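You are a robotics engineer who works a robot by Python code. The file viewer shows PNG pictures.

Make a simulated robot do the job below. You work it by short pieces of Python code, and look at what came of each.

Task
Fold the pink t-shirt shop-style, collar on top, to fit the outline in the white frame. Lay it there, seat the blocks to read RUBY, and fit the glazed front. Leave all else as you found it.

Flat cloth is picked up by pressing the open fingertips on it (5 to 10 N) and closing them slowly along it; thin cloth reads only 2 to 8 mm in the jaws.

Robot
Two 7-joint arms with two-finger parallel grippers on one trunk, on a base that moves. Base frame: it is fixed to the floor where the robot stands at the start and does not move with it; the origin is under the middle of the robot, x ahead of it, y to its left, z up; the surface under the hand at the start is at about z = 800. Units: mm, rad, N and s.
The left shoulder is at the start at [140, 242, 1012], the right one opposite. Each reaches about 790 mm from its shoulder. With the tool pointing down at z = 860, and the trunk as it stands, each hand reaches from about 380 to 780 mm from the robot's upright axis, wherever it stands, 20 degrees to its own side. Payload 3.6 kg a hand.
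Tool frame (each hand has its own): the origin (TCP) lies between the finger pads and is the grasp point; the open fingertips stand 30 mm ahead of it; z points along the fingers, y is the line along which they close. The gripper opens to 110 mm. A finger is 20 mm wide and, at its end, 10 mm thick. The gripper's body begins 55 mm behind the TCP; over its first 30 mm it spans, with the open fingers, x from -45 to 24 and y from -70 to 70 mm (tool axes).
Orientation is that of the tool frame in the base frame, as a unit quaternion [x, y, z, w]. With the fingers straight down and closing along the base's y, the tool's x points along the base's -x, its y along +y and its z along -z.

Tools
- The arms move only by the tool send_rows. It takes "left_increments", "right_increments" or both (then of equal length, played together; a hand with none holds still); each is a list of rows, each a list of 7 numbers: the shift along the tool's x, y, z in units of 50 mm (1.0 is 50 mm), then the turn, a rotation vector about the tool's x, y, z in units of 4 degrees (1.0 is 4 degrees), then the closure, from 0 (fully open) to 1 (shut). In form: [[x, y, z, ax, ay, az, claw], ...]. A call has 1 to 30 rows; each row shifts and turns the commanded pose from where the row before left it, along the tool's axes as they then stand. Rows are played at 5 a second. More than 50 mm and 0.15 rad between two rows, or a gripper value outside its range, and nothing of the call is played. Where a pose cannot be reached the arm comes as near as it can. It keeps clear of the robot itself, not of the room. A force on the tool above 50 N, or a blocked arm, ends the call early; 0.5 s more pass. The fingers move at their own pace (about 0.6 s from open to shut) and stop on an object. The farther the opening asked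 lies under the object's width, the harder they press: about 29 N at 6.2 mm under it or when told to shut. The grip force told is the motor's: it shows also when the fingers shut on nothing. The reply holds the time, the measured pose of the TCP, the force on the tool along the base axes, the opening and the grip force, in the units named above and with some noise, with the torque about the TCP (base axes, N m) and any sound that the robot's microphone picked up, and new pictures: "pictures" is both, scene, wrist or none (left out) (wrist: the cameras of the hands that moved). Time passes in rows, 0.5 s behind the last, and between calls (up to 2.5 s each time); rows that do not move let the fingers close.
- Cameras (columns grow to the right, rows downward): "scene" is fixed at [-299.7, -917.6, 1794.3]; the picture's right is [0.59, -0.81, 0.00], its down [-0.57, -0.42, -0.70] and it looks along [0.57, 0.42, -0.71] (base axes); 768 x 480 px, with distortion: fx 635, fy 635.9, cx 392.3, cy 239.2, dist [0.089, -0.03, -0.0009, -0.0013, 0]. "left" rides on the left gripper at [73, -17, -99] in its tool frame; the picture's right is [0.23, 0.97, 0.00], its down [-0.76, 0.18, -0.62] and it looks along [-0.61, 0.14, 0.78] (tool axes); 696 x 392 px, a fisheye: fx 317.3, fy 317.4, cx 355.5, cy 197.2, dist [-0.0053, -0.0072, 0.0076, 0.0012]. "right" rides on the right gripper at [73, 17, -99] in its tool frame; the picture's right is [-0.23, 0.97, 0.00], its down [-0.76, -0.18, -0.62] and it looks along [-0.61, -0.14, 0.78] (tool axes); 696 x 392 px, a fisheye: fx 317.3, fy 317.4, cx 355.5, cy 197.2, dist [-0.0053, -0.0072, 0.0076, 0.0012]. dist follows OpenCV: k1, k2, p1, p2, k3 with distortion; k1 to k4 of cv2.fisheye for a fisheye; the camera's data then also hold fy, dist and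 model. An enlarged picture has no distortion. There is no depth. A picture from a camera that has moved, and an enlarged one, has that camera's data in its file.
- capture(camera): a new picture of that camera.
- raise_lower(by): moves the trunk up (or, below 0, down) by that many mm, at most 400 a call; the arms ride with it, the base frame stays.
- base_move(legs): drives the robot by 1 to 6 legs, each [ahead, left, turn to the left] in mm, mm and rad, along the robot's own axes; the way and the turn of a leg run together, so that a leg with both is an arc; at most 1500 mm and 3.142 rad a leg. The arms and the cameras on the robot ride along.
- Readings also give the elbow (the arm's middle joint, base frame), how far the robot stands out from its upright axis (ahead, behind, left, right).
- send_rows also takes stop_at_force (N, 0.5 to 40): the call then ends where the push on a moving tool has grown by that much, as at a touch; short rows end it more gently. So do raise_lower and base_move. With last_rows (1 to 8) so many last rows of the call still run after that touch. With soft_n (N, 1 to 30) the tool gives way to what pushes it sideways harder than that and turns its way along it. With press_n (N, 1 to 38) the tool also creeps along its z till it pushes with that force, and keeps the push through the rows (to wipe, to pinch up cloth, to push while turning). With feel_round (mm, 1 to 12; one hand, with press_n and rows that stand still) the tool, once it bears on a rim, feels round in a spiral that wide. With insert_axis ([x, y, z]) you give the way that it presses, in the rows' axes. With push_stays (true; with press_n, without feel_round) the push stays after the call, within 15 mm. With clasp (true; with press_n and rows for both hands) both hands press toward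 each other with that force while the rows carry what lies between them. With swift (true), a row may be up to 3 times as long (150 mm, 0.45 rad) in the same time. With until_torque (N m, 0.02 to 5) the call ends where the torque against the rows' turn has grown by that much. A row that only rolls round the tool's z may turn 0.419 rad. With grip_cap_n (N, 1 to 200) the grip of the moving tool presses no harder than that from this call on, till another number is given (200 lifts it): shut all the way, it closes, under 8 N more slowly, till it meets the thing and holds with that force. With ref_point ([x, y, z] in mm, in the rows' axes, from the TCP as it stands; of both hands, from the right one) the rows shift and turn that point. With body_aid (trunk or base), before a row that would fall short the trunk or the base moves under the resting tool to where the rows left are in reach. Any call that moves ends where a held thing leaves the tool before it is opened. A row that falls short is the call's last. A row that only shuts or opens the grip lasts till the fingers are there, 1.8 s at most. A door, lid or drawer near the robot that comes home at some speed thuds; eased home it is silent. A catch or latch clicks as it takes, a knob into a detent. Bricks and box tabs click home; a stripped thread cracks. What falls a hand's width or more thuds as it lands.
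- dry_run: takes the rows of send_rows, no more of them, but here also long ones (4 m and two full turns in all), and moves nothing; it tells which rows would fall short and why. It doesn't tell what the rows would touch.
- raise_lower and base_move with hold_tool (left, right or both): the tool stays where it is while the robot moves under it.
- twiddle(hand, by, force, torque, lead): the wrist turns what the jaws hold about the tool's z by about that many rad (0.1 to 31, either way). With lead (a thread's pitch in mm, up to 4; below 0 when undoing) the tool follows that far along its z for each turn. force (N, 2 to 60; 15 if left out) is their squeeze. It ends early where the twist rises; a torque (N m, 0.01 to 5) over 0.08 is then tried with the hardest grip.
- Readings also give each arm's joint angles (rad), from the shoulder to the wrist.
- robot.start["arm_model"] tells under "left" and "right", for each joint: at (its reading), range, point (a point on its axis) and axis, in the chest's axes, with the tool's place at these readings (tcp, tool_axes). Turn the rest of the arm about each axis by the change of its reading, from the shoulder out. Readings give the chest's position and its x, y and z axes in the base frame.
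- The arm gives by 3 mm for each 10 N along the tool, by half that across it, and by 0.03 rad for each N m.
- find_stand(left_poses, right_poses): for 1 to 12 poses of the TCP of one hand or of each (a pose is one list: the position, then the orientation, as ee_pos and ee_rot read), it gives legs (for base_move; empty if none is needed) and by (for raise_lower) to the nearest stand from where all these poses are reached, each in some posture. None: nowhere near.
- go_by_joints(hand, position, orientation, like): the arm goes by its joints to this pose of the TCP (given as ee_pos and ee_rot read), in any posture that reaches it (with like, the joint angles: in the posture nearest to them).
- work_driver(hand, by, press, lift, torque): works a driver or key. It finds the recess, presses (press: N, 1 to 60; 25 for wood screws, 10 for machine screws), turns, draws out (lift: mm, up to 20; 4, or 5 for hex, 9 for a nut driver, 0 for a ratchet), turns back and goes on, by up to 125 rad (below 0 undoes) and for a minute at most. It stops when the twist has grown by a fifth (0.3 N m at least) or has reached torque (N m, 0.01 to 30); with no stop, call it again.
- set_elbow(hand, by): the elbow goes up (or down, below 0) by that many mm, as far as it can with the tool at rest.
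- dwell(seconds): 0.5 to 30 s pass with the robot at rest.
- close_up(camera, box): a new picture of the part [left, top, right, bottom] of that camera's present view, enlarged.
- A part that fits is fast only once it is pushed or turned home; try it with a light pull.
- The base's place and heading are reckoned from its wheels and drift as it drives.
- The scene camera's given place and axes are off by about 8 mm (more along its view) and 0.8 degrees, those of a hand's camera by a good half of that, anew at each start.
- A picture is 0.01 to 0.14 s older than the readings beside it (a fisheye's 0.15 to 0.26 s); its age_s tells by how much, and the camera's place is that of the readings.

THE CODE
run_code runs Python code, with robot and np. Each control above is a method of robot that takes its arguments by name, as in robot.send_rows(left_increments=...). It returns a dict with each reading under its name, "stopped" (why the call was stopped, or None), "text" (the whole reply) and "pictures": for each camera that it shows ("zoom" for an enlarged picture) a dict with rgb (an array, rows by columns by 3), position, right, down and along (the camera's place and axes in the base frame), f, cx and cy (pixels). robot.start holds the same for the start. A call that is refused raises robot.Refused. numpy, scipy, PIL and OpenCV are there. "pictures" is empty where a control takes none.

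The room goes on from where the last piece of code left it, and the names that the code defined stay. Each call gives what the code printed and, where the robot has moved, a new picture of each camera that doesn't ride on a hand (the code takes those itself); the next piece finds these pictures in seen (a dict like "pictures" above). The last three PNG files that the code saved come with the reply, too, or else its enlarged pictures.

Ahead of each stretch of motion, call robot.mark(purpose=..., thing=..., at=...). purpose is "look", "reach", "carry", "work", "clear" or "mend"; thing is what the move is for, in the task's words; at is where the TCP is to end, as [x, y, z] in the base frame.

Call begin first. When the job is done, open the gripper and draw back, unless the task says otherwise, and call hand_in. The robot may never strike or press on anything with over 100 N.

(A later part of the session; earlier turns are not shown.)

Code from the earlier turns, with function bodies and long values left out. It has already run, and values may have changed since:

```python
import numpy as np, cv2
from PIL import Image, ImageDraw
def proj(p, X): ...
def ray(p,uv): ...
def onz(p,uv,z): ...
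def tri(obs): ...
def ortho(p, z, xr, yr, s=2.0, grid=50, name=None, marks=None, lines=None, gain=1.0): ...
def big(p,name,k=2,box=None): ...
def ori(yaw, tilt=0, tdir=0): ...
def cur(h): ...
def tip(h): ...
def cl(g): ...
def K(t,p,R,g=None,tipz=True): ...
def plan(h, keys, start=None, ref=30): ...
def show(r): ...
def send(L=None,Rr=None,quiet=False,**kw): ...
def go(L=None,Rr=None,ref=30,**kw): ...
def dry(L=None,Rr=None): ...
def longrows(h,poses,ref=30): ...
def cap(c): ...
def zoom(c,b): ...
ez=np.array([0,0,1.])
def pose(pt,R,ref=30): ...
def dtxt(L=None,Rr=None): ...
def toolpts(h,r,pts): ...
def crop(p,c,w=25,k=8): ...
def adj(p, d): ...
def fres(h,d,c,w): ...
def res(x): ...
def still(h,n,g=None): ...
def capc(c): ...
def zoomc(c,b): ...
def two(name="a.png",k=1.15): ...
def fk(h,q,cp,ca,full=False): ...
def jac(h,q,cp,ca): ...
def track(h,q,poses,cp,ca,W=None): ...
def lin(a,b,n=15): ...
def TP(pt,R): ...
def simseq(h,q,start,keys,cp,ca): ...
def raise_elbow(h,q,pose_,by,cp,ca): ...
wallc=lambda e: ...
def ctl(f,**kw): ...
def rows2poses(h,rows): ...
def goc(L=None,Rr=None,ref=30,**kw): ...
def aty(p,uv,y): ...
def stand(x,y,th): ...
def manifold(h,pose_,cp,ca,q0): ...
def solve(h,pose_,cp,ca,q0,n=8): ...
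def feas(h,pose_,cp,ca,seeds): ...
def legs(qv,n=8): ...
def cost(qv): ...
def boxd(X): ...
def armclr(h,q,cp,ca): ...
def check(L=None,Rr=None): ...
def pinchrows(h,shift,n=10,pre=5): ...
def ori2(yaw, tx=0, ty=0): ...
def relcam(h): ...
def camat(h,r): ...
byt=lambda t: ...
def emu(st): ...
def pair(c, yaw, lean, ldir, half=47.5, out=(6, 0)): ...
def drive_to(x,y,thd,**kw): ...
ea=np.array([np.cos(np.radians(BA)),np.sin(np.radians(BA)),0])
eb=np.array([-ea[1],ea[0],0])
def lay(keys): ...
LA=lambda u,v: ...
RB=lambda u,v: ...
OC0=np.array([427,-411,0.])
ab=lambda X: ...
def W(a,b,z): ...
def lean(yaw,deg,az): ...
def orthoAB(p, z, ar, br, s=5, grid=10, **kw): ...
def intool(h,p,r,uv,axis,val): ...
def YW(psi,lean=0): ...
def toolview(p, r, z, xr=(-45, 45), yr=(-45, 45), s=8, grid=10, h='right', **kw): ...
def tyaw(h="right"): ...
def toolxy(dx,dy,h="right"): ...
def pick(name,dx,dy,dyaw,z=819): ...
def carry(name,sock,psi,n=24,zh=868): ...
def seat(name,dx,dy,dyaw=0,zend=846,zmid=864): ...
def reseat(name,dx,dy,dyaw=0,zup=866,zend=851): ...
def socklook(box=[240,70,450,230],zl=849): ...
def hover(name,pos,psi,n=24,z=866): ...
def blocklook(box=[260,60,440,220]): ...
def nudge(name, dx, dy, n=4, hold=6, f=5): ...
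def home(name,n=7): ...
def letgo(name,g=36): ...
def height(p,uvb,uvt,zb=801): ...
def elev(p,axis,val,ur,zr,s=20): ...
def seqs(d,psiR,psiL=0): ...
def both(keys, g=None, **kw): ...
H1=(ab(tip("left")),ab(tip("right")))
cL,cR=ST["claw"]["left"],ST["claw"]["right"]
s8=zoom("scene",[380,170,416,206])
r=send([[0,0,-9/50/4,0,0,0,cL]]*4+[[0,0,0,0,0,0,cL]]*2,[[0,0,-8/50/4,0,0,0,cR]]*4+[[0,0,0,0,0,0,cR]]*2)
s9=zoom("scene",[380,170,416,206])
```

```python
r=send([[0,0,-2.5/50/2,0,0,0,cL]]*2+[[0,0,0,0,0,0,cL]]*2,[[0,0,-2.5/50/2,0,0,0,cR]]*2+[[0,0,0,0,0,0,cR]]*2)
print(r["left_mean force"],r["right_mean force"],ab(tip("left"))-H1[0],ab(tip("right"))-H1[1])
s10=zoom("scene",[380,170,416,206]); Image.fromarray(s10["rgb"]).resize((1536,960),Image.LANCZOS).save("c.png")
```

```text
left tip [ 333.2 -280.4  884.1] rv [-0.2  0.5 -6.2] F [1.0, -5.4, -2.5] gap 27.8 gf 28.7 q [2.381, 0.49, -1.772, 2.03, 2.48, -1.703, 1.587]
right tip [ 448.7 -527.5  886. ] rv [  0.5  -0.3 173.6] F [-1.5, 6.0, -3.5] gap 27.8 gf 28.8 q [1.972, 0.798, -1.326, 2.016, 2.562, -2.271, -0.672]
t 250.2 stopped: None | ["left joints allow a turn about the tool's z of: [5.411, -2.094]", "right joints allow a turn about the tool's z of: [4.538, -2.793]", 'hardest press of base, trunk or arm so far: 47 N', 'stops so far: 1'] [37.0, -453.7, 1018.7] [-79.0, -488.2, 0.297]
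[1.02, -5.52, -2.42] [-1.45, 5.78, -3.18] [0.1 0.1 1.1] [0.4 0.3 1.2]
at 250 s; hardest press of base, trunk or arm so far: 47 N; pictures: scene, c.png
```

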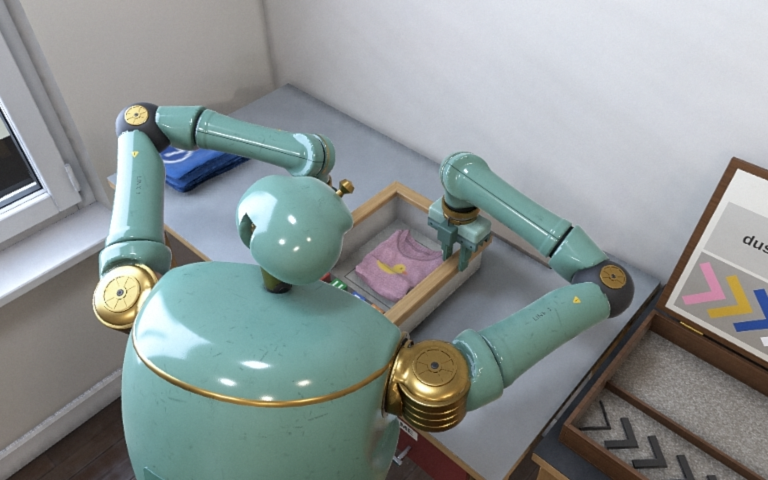

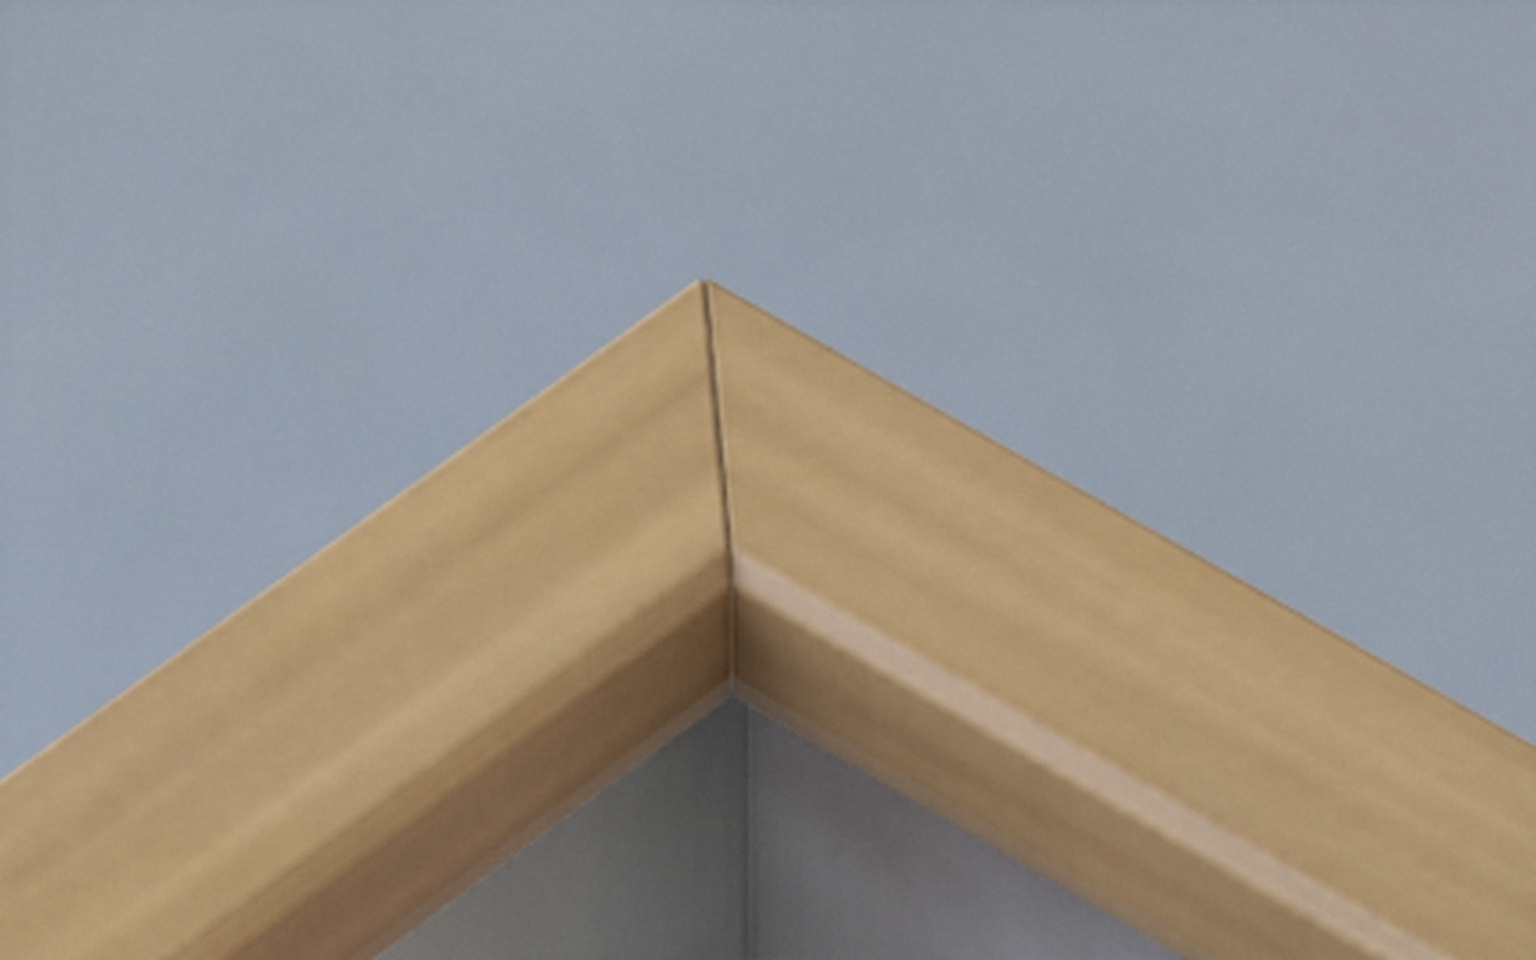

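```python
robot.mark(purpose="work",thing="glazed front",at=[float(x) for x in tip("right")+ez*28.7])
r=send([[0,0,4/50/3,0,0,0,cL]]*3+[[0,0,0,0,0,0,cL]],[[0,0,4/50/3,0,0,0,cR]]*3+[[0,0,0,0,0,0,cR]])
print(ab(tip("left"))-H1[0],ab(tip("right"))-H1[1])
if abs(tip("left")[2]-H1[0][2])<0.6 and abs(tip("right")[2]-H1[1][2])<0.6:
    tL,tR=tip("left"),tip("right"); RL,RR=cur("left")[1],cur("right")[1]
    robot.mark(purpose="clear",thing="glazed front",at=[float(x) for x in W(20,-235,1010)])
    r=goc([(1,tL+ez*.7,RL,30),(3,tL+ez*1.2,RL,42),(7,tL+ez*45,RL,48),(16,W(-85,235,985),YW(-10),110)],
          [(1,tR+ez*.7,RR,30),(3,tR+ez*1.2,RR,42),(7,tR+ez*45,RR,48),(16,W(20,-235,980),YW(175),110)])
    if r:
        pl,pr=two()
        s11=zoom("scene",[320,150,500,345]); Image.fromarray(s11["rgb"]).resize((1536,960),Image.LANCZOS).save("c.png")
```

```text
left tip [ 332.9 -280.7  883.2] rv [-0.2  0.2 -6.1] F [1.9, -5.8, 2.0] gap 27.8 gf 28.6 q [2.377, 0.489, -1.773, 2.032, 2.471, -1.7, 1.59]
right tip [ 448.7 -527.7  884.6] rv [ -0.   -0.5 173.7] F [-0.7, 5.4, 5.8] gap 27.8 gf 29.5 q [1.965, 0.798, -1.323, 2.018, 2.55, -2.269, -0.675]
t 251.1 stopped: None | ["left joints allow a turn about the tool's z of: [5.411, -2.094]", "right joints allow a turn about the tool's z of: [4.538, -2.793]", 'hardest press of base, trunk or arm so far: 47 N', 'stops so far: 1'] [36.2, -453.9, 1019.0] [-79.0, -488.3, 0.297]
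[-0.1 -0.2  0.2] [ 0.4  0.  -0.2]
every row is in reach
  left wall 363 box 163 elbow zmin 1137 end [ 146.4   10.7 1153.9] q [2.5, 0.67, -1.73, 1.74, 2.77, -2.1, 1.2] err 0
  right wall 1150 box 156 elbow zmin 1032 end [ 302.1 -903.7 1139.6] q [2.86, 1.1, -2.03, 2.08, 2.86, -2.15, -0.98] err 0
left tip [ 367.9 -167.4  983.4] rv [  0.    0.2 -16.2] F [-0.4, -0.1, -0.1] gap 109.9 gf 0.1 q [2.503, 0.672, -1.74, 1.742, 2.773, -2.098, 1.201]
right tip [ 421.3 -647.7  978.5] rv [  0.2   0.2 169. ] F [-0.2, 0.3, -0.3] gap 109.9 gf 0.0 q [2.882, 1.098, -2.058, 2.089, 2.857, -2.131, -0.995]
t 255.2 stopped: None | ["left joints allow a turn about the tool's z of: [4.538, -2.094]", "right joints allow a turn about the tool's z of: [4.014, -1.92]", 'hardest press of base, trunk or arm so far: 47 N', 'stops so far: 1'] [36.3, -453.8, 1019.1] [-79.0, -488.3, 0.297]
at 255 s; hardest press of base, trunk or arm so far: 47 N; pictures: scene, a.png, c.png
```

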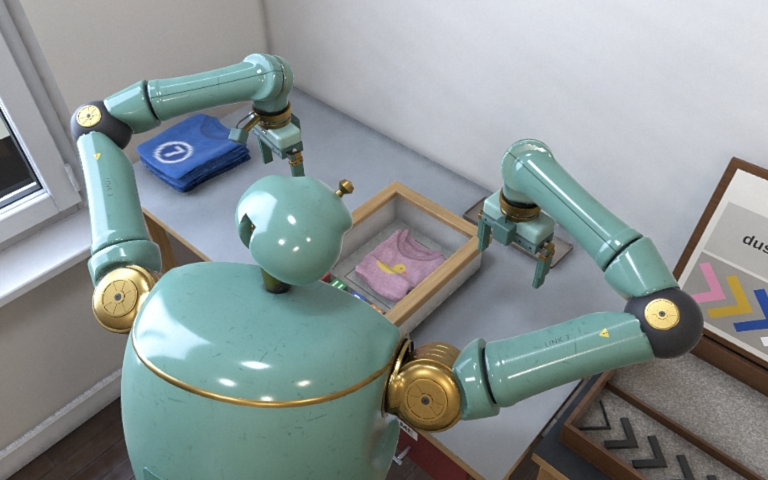

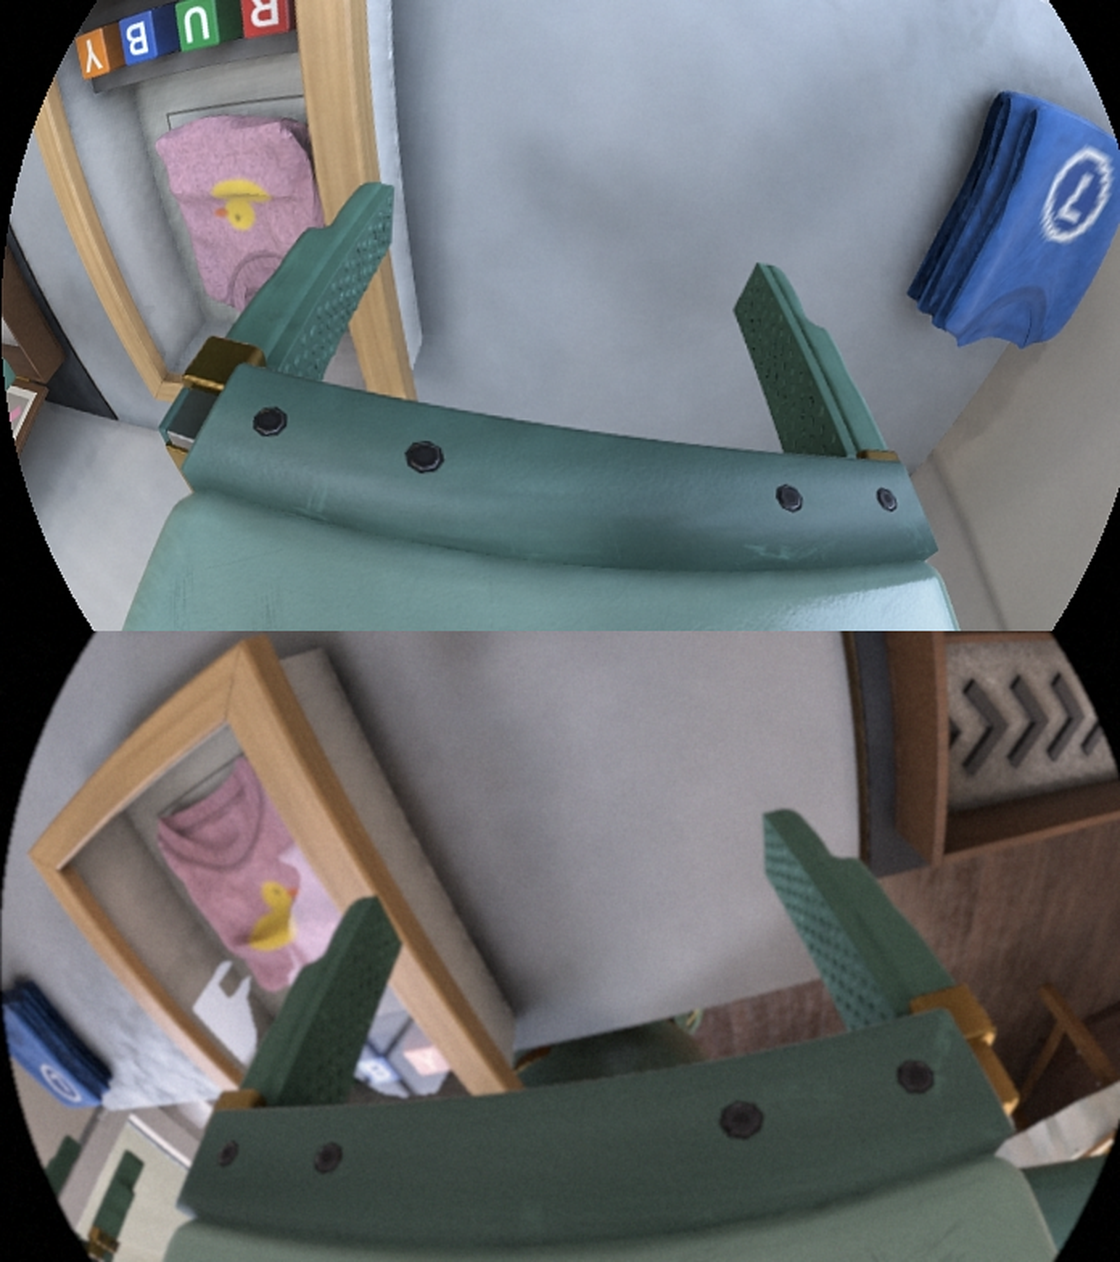

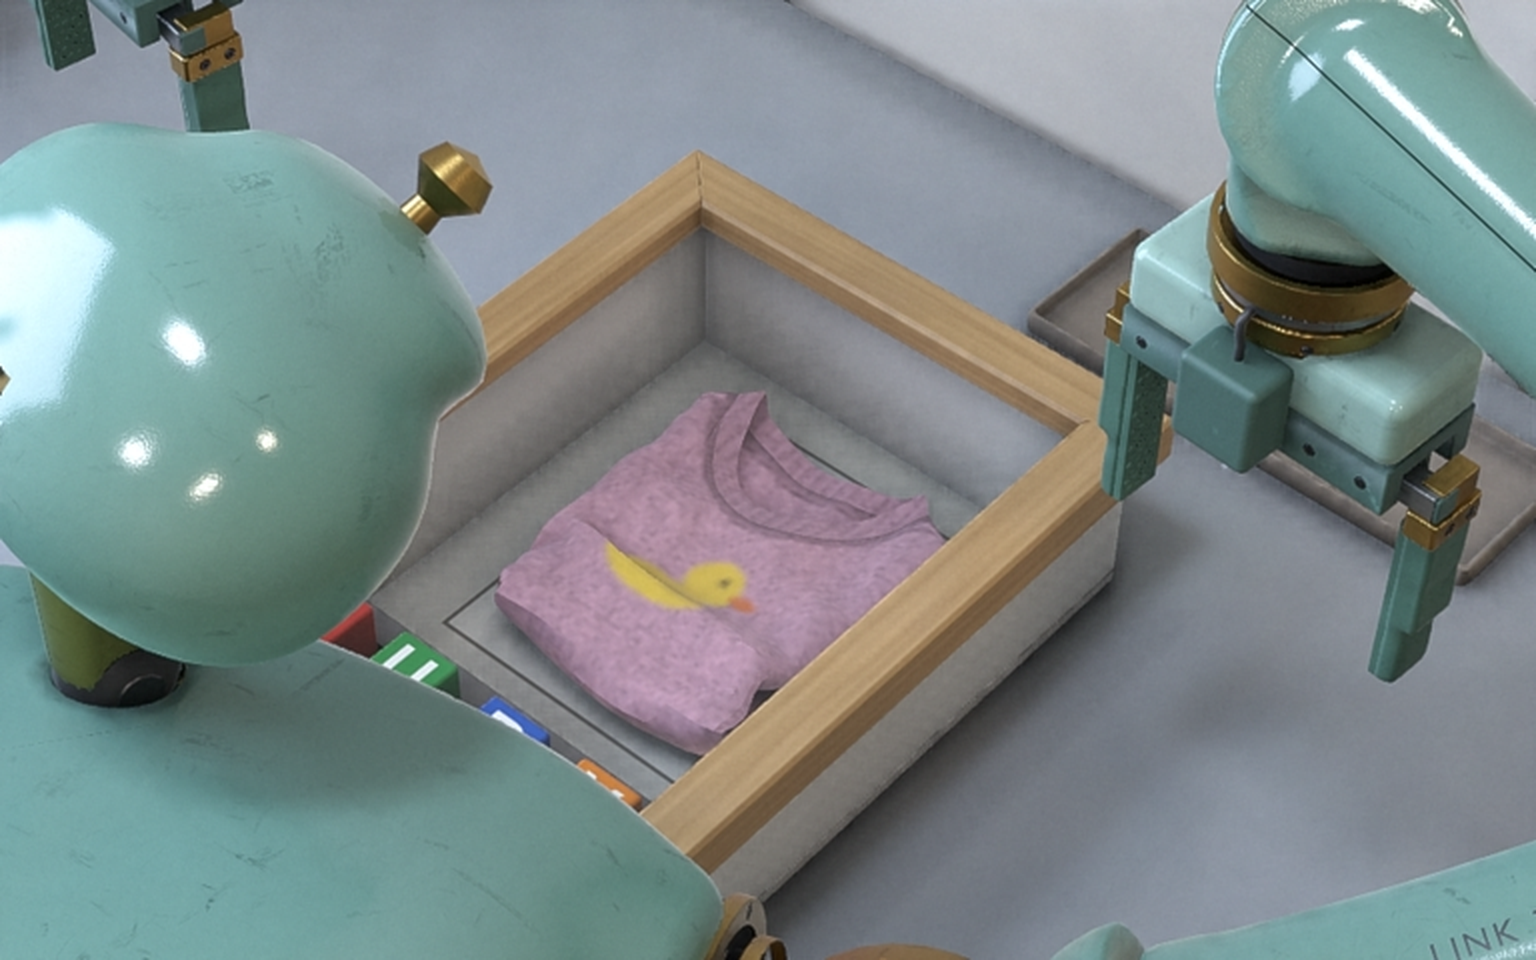

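```python
s12=zoom("scene",[380,170,416,206])
g=lambda p:cv2.cvtColor(np.ascontiguousarray(p["rgb"]),cv2.COLOR_RGB2GRAY).astype(np.float32)
print("corner shift vs pressed (px, ~4.2 px/mm)",cv2.phaseCorrelate(cv2.GaussianBlur(g(s8),(0,0),1.5),cv2.GaussianBlur(g(s12),(0,0),1.5),cv2.createHanningWindow(g(s8).shape[::-1],cv2.CV_32F)))
zL4=zoomc("left",[0,0,300,260]); zR4=zoomc("right",[20,0,340,300])
Image.fromarray(np.hstack([zL4["rgb"],zR4["rgb"]])).save("a.png")
def elev2(p,bv,s=3.5):
    us=np.arange(-230,160,1/s); zs_=np.arange(930,780,-1/s); U,Z=np.meshgrid(us,zs_)
    uv=proj(p,OC0+ez*Z[...,None]+eb*bv+ea*U[...,None]).astype(np.float32)
    im=cv2.remap(np.ascontiguousarray(p["rgb"]),uv[...,0],uv[...,1],cv2.INTER_CUBIC); ov=im.copy()
    for z in range(780,931,10):
        y=int((930-z)*s); cv2.line(ov,(0,y),(im.shape[1],y),(0,255,255),1); cv2.putText(im,str(z),(2,y-2),0,.4,(255,255,0),1)
    return cv2.addWeighted(ov,.3,im,.7,0)
Image.fromarray(np.vstack([elev2(zL4,133),elev2(s11,-127)])).save("b.png")
now=cap("scene"); Image.fromarray(np.vstack([robot.start["pictures"]["scene"]["rgb"],now["rgb"]])).resize((1152,1440),Image.LANCZOS).save("c.png")
```

```text
corner shift vs pressed (px, ~4.2 px/mm) ((-0.3819058842067875, -0.1760599964925973), 0.7162705213659339)
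at 255 s; hardest press of base, trunk or arm so far: 47 N; pictures: a.png, b.png, c.png
```

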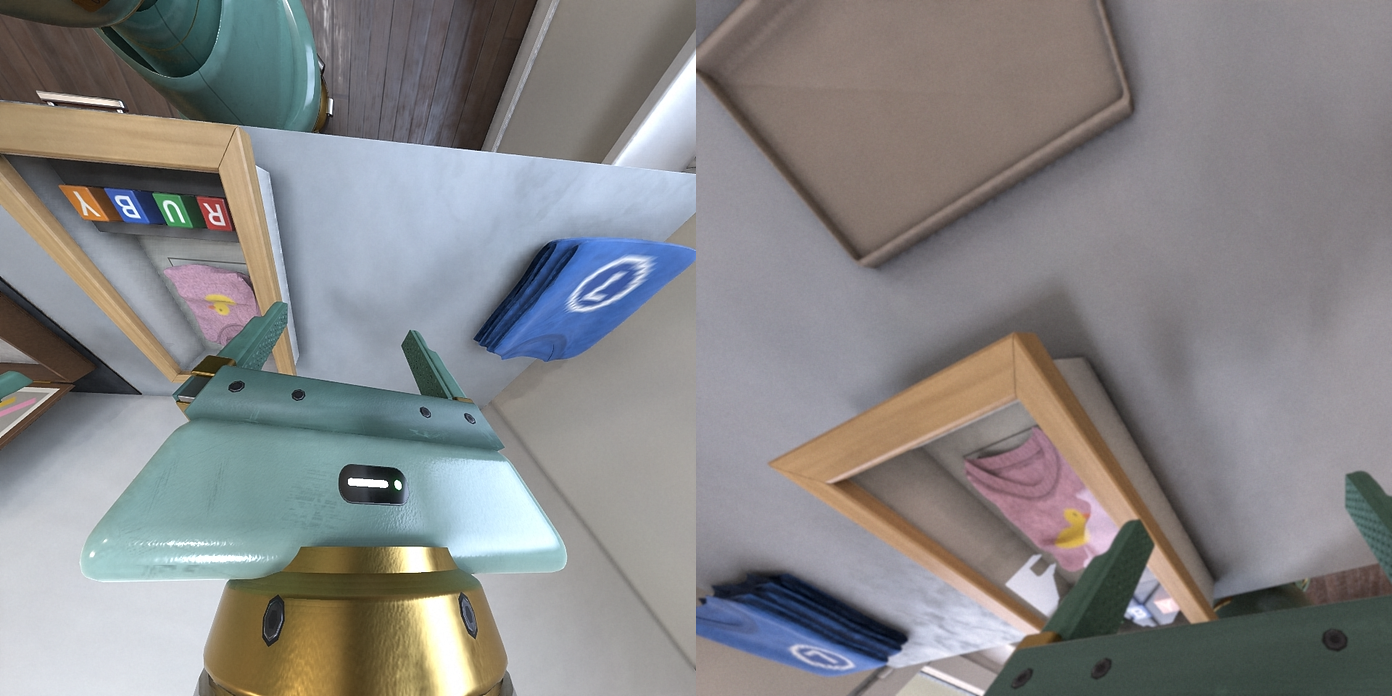

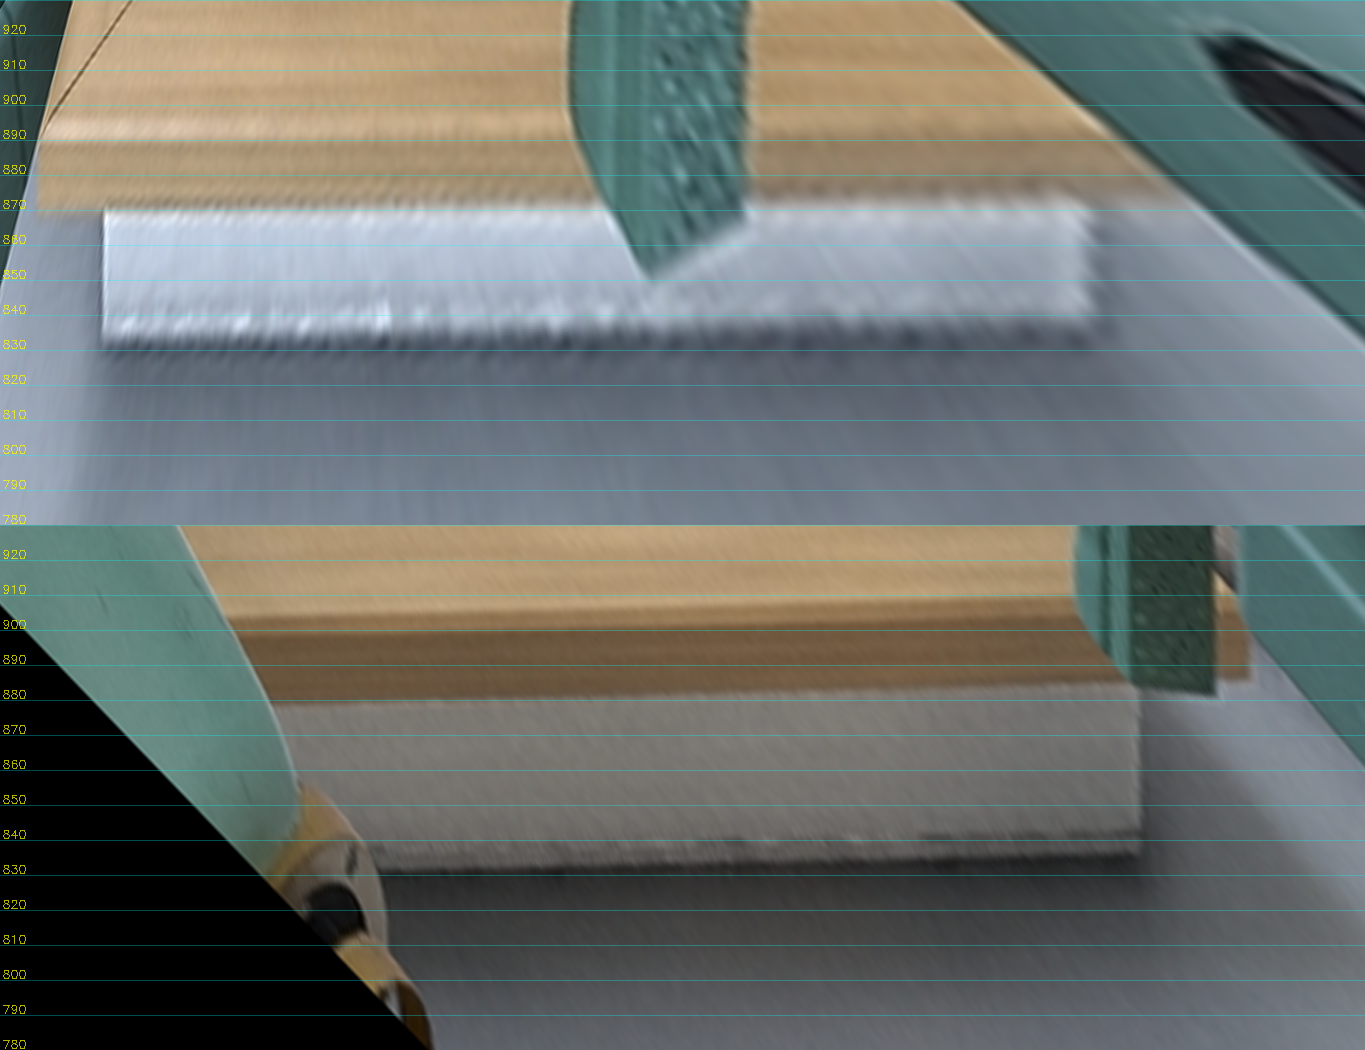

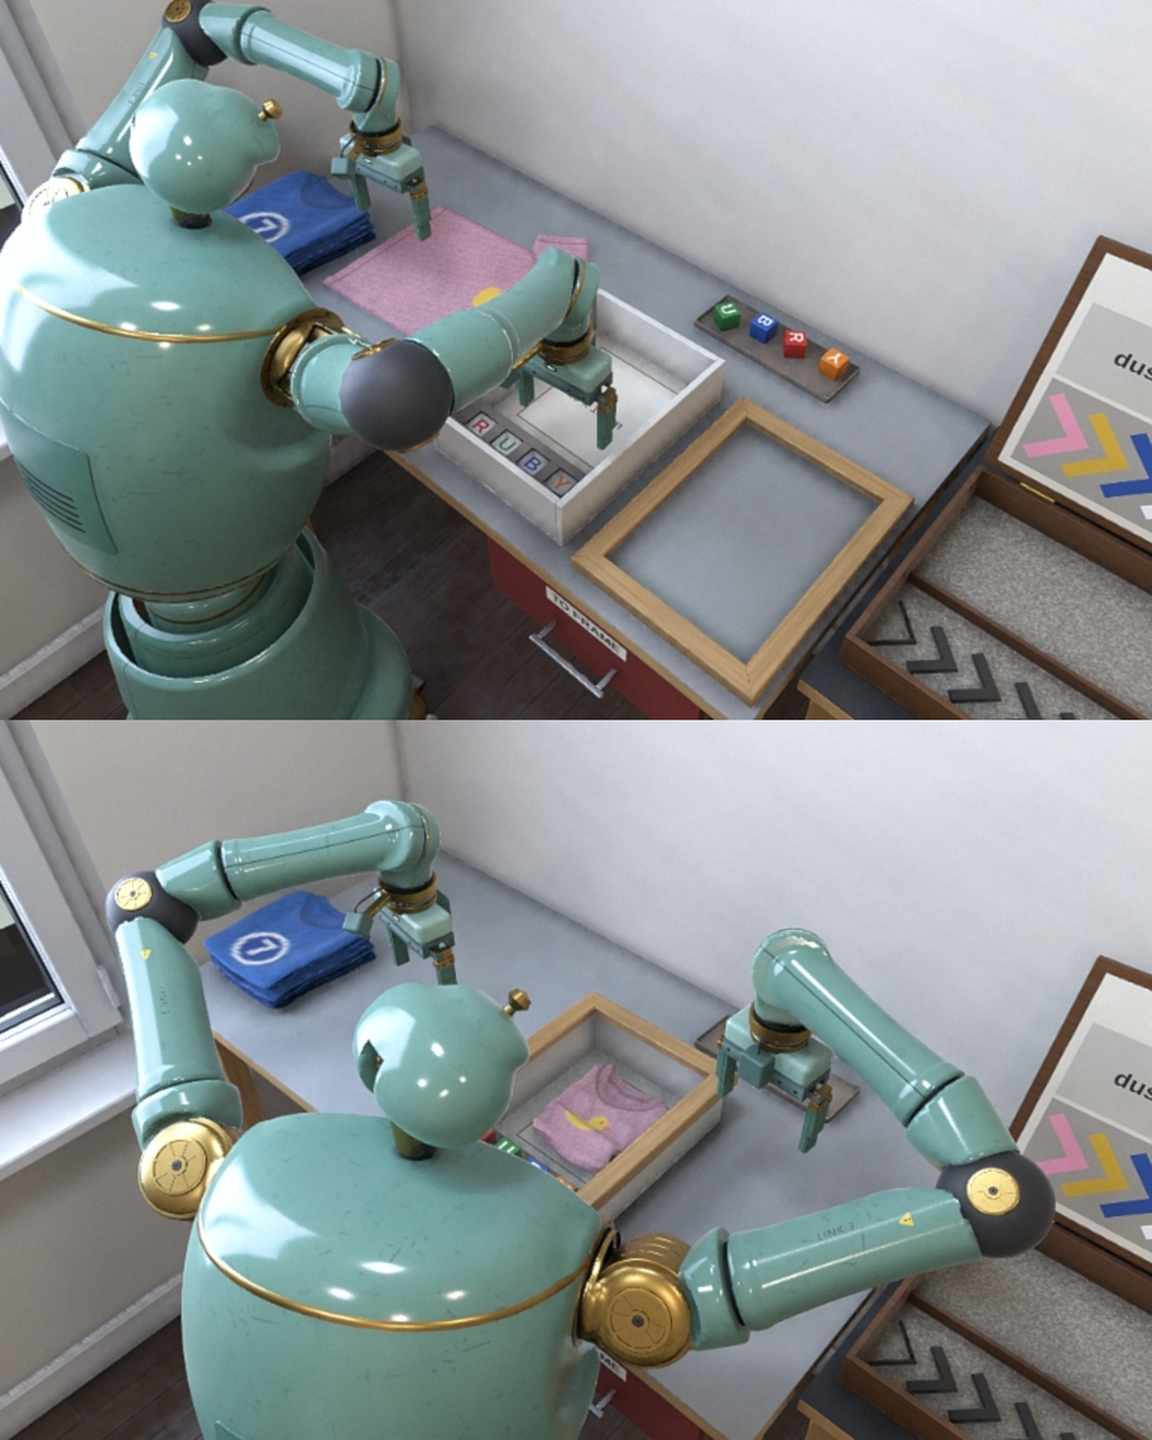

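Request:
hand_in()

```text
Handed in.
```

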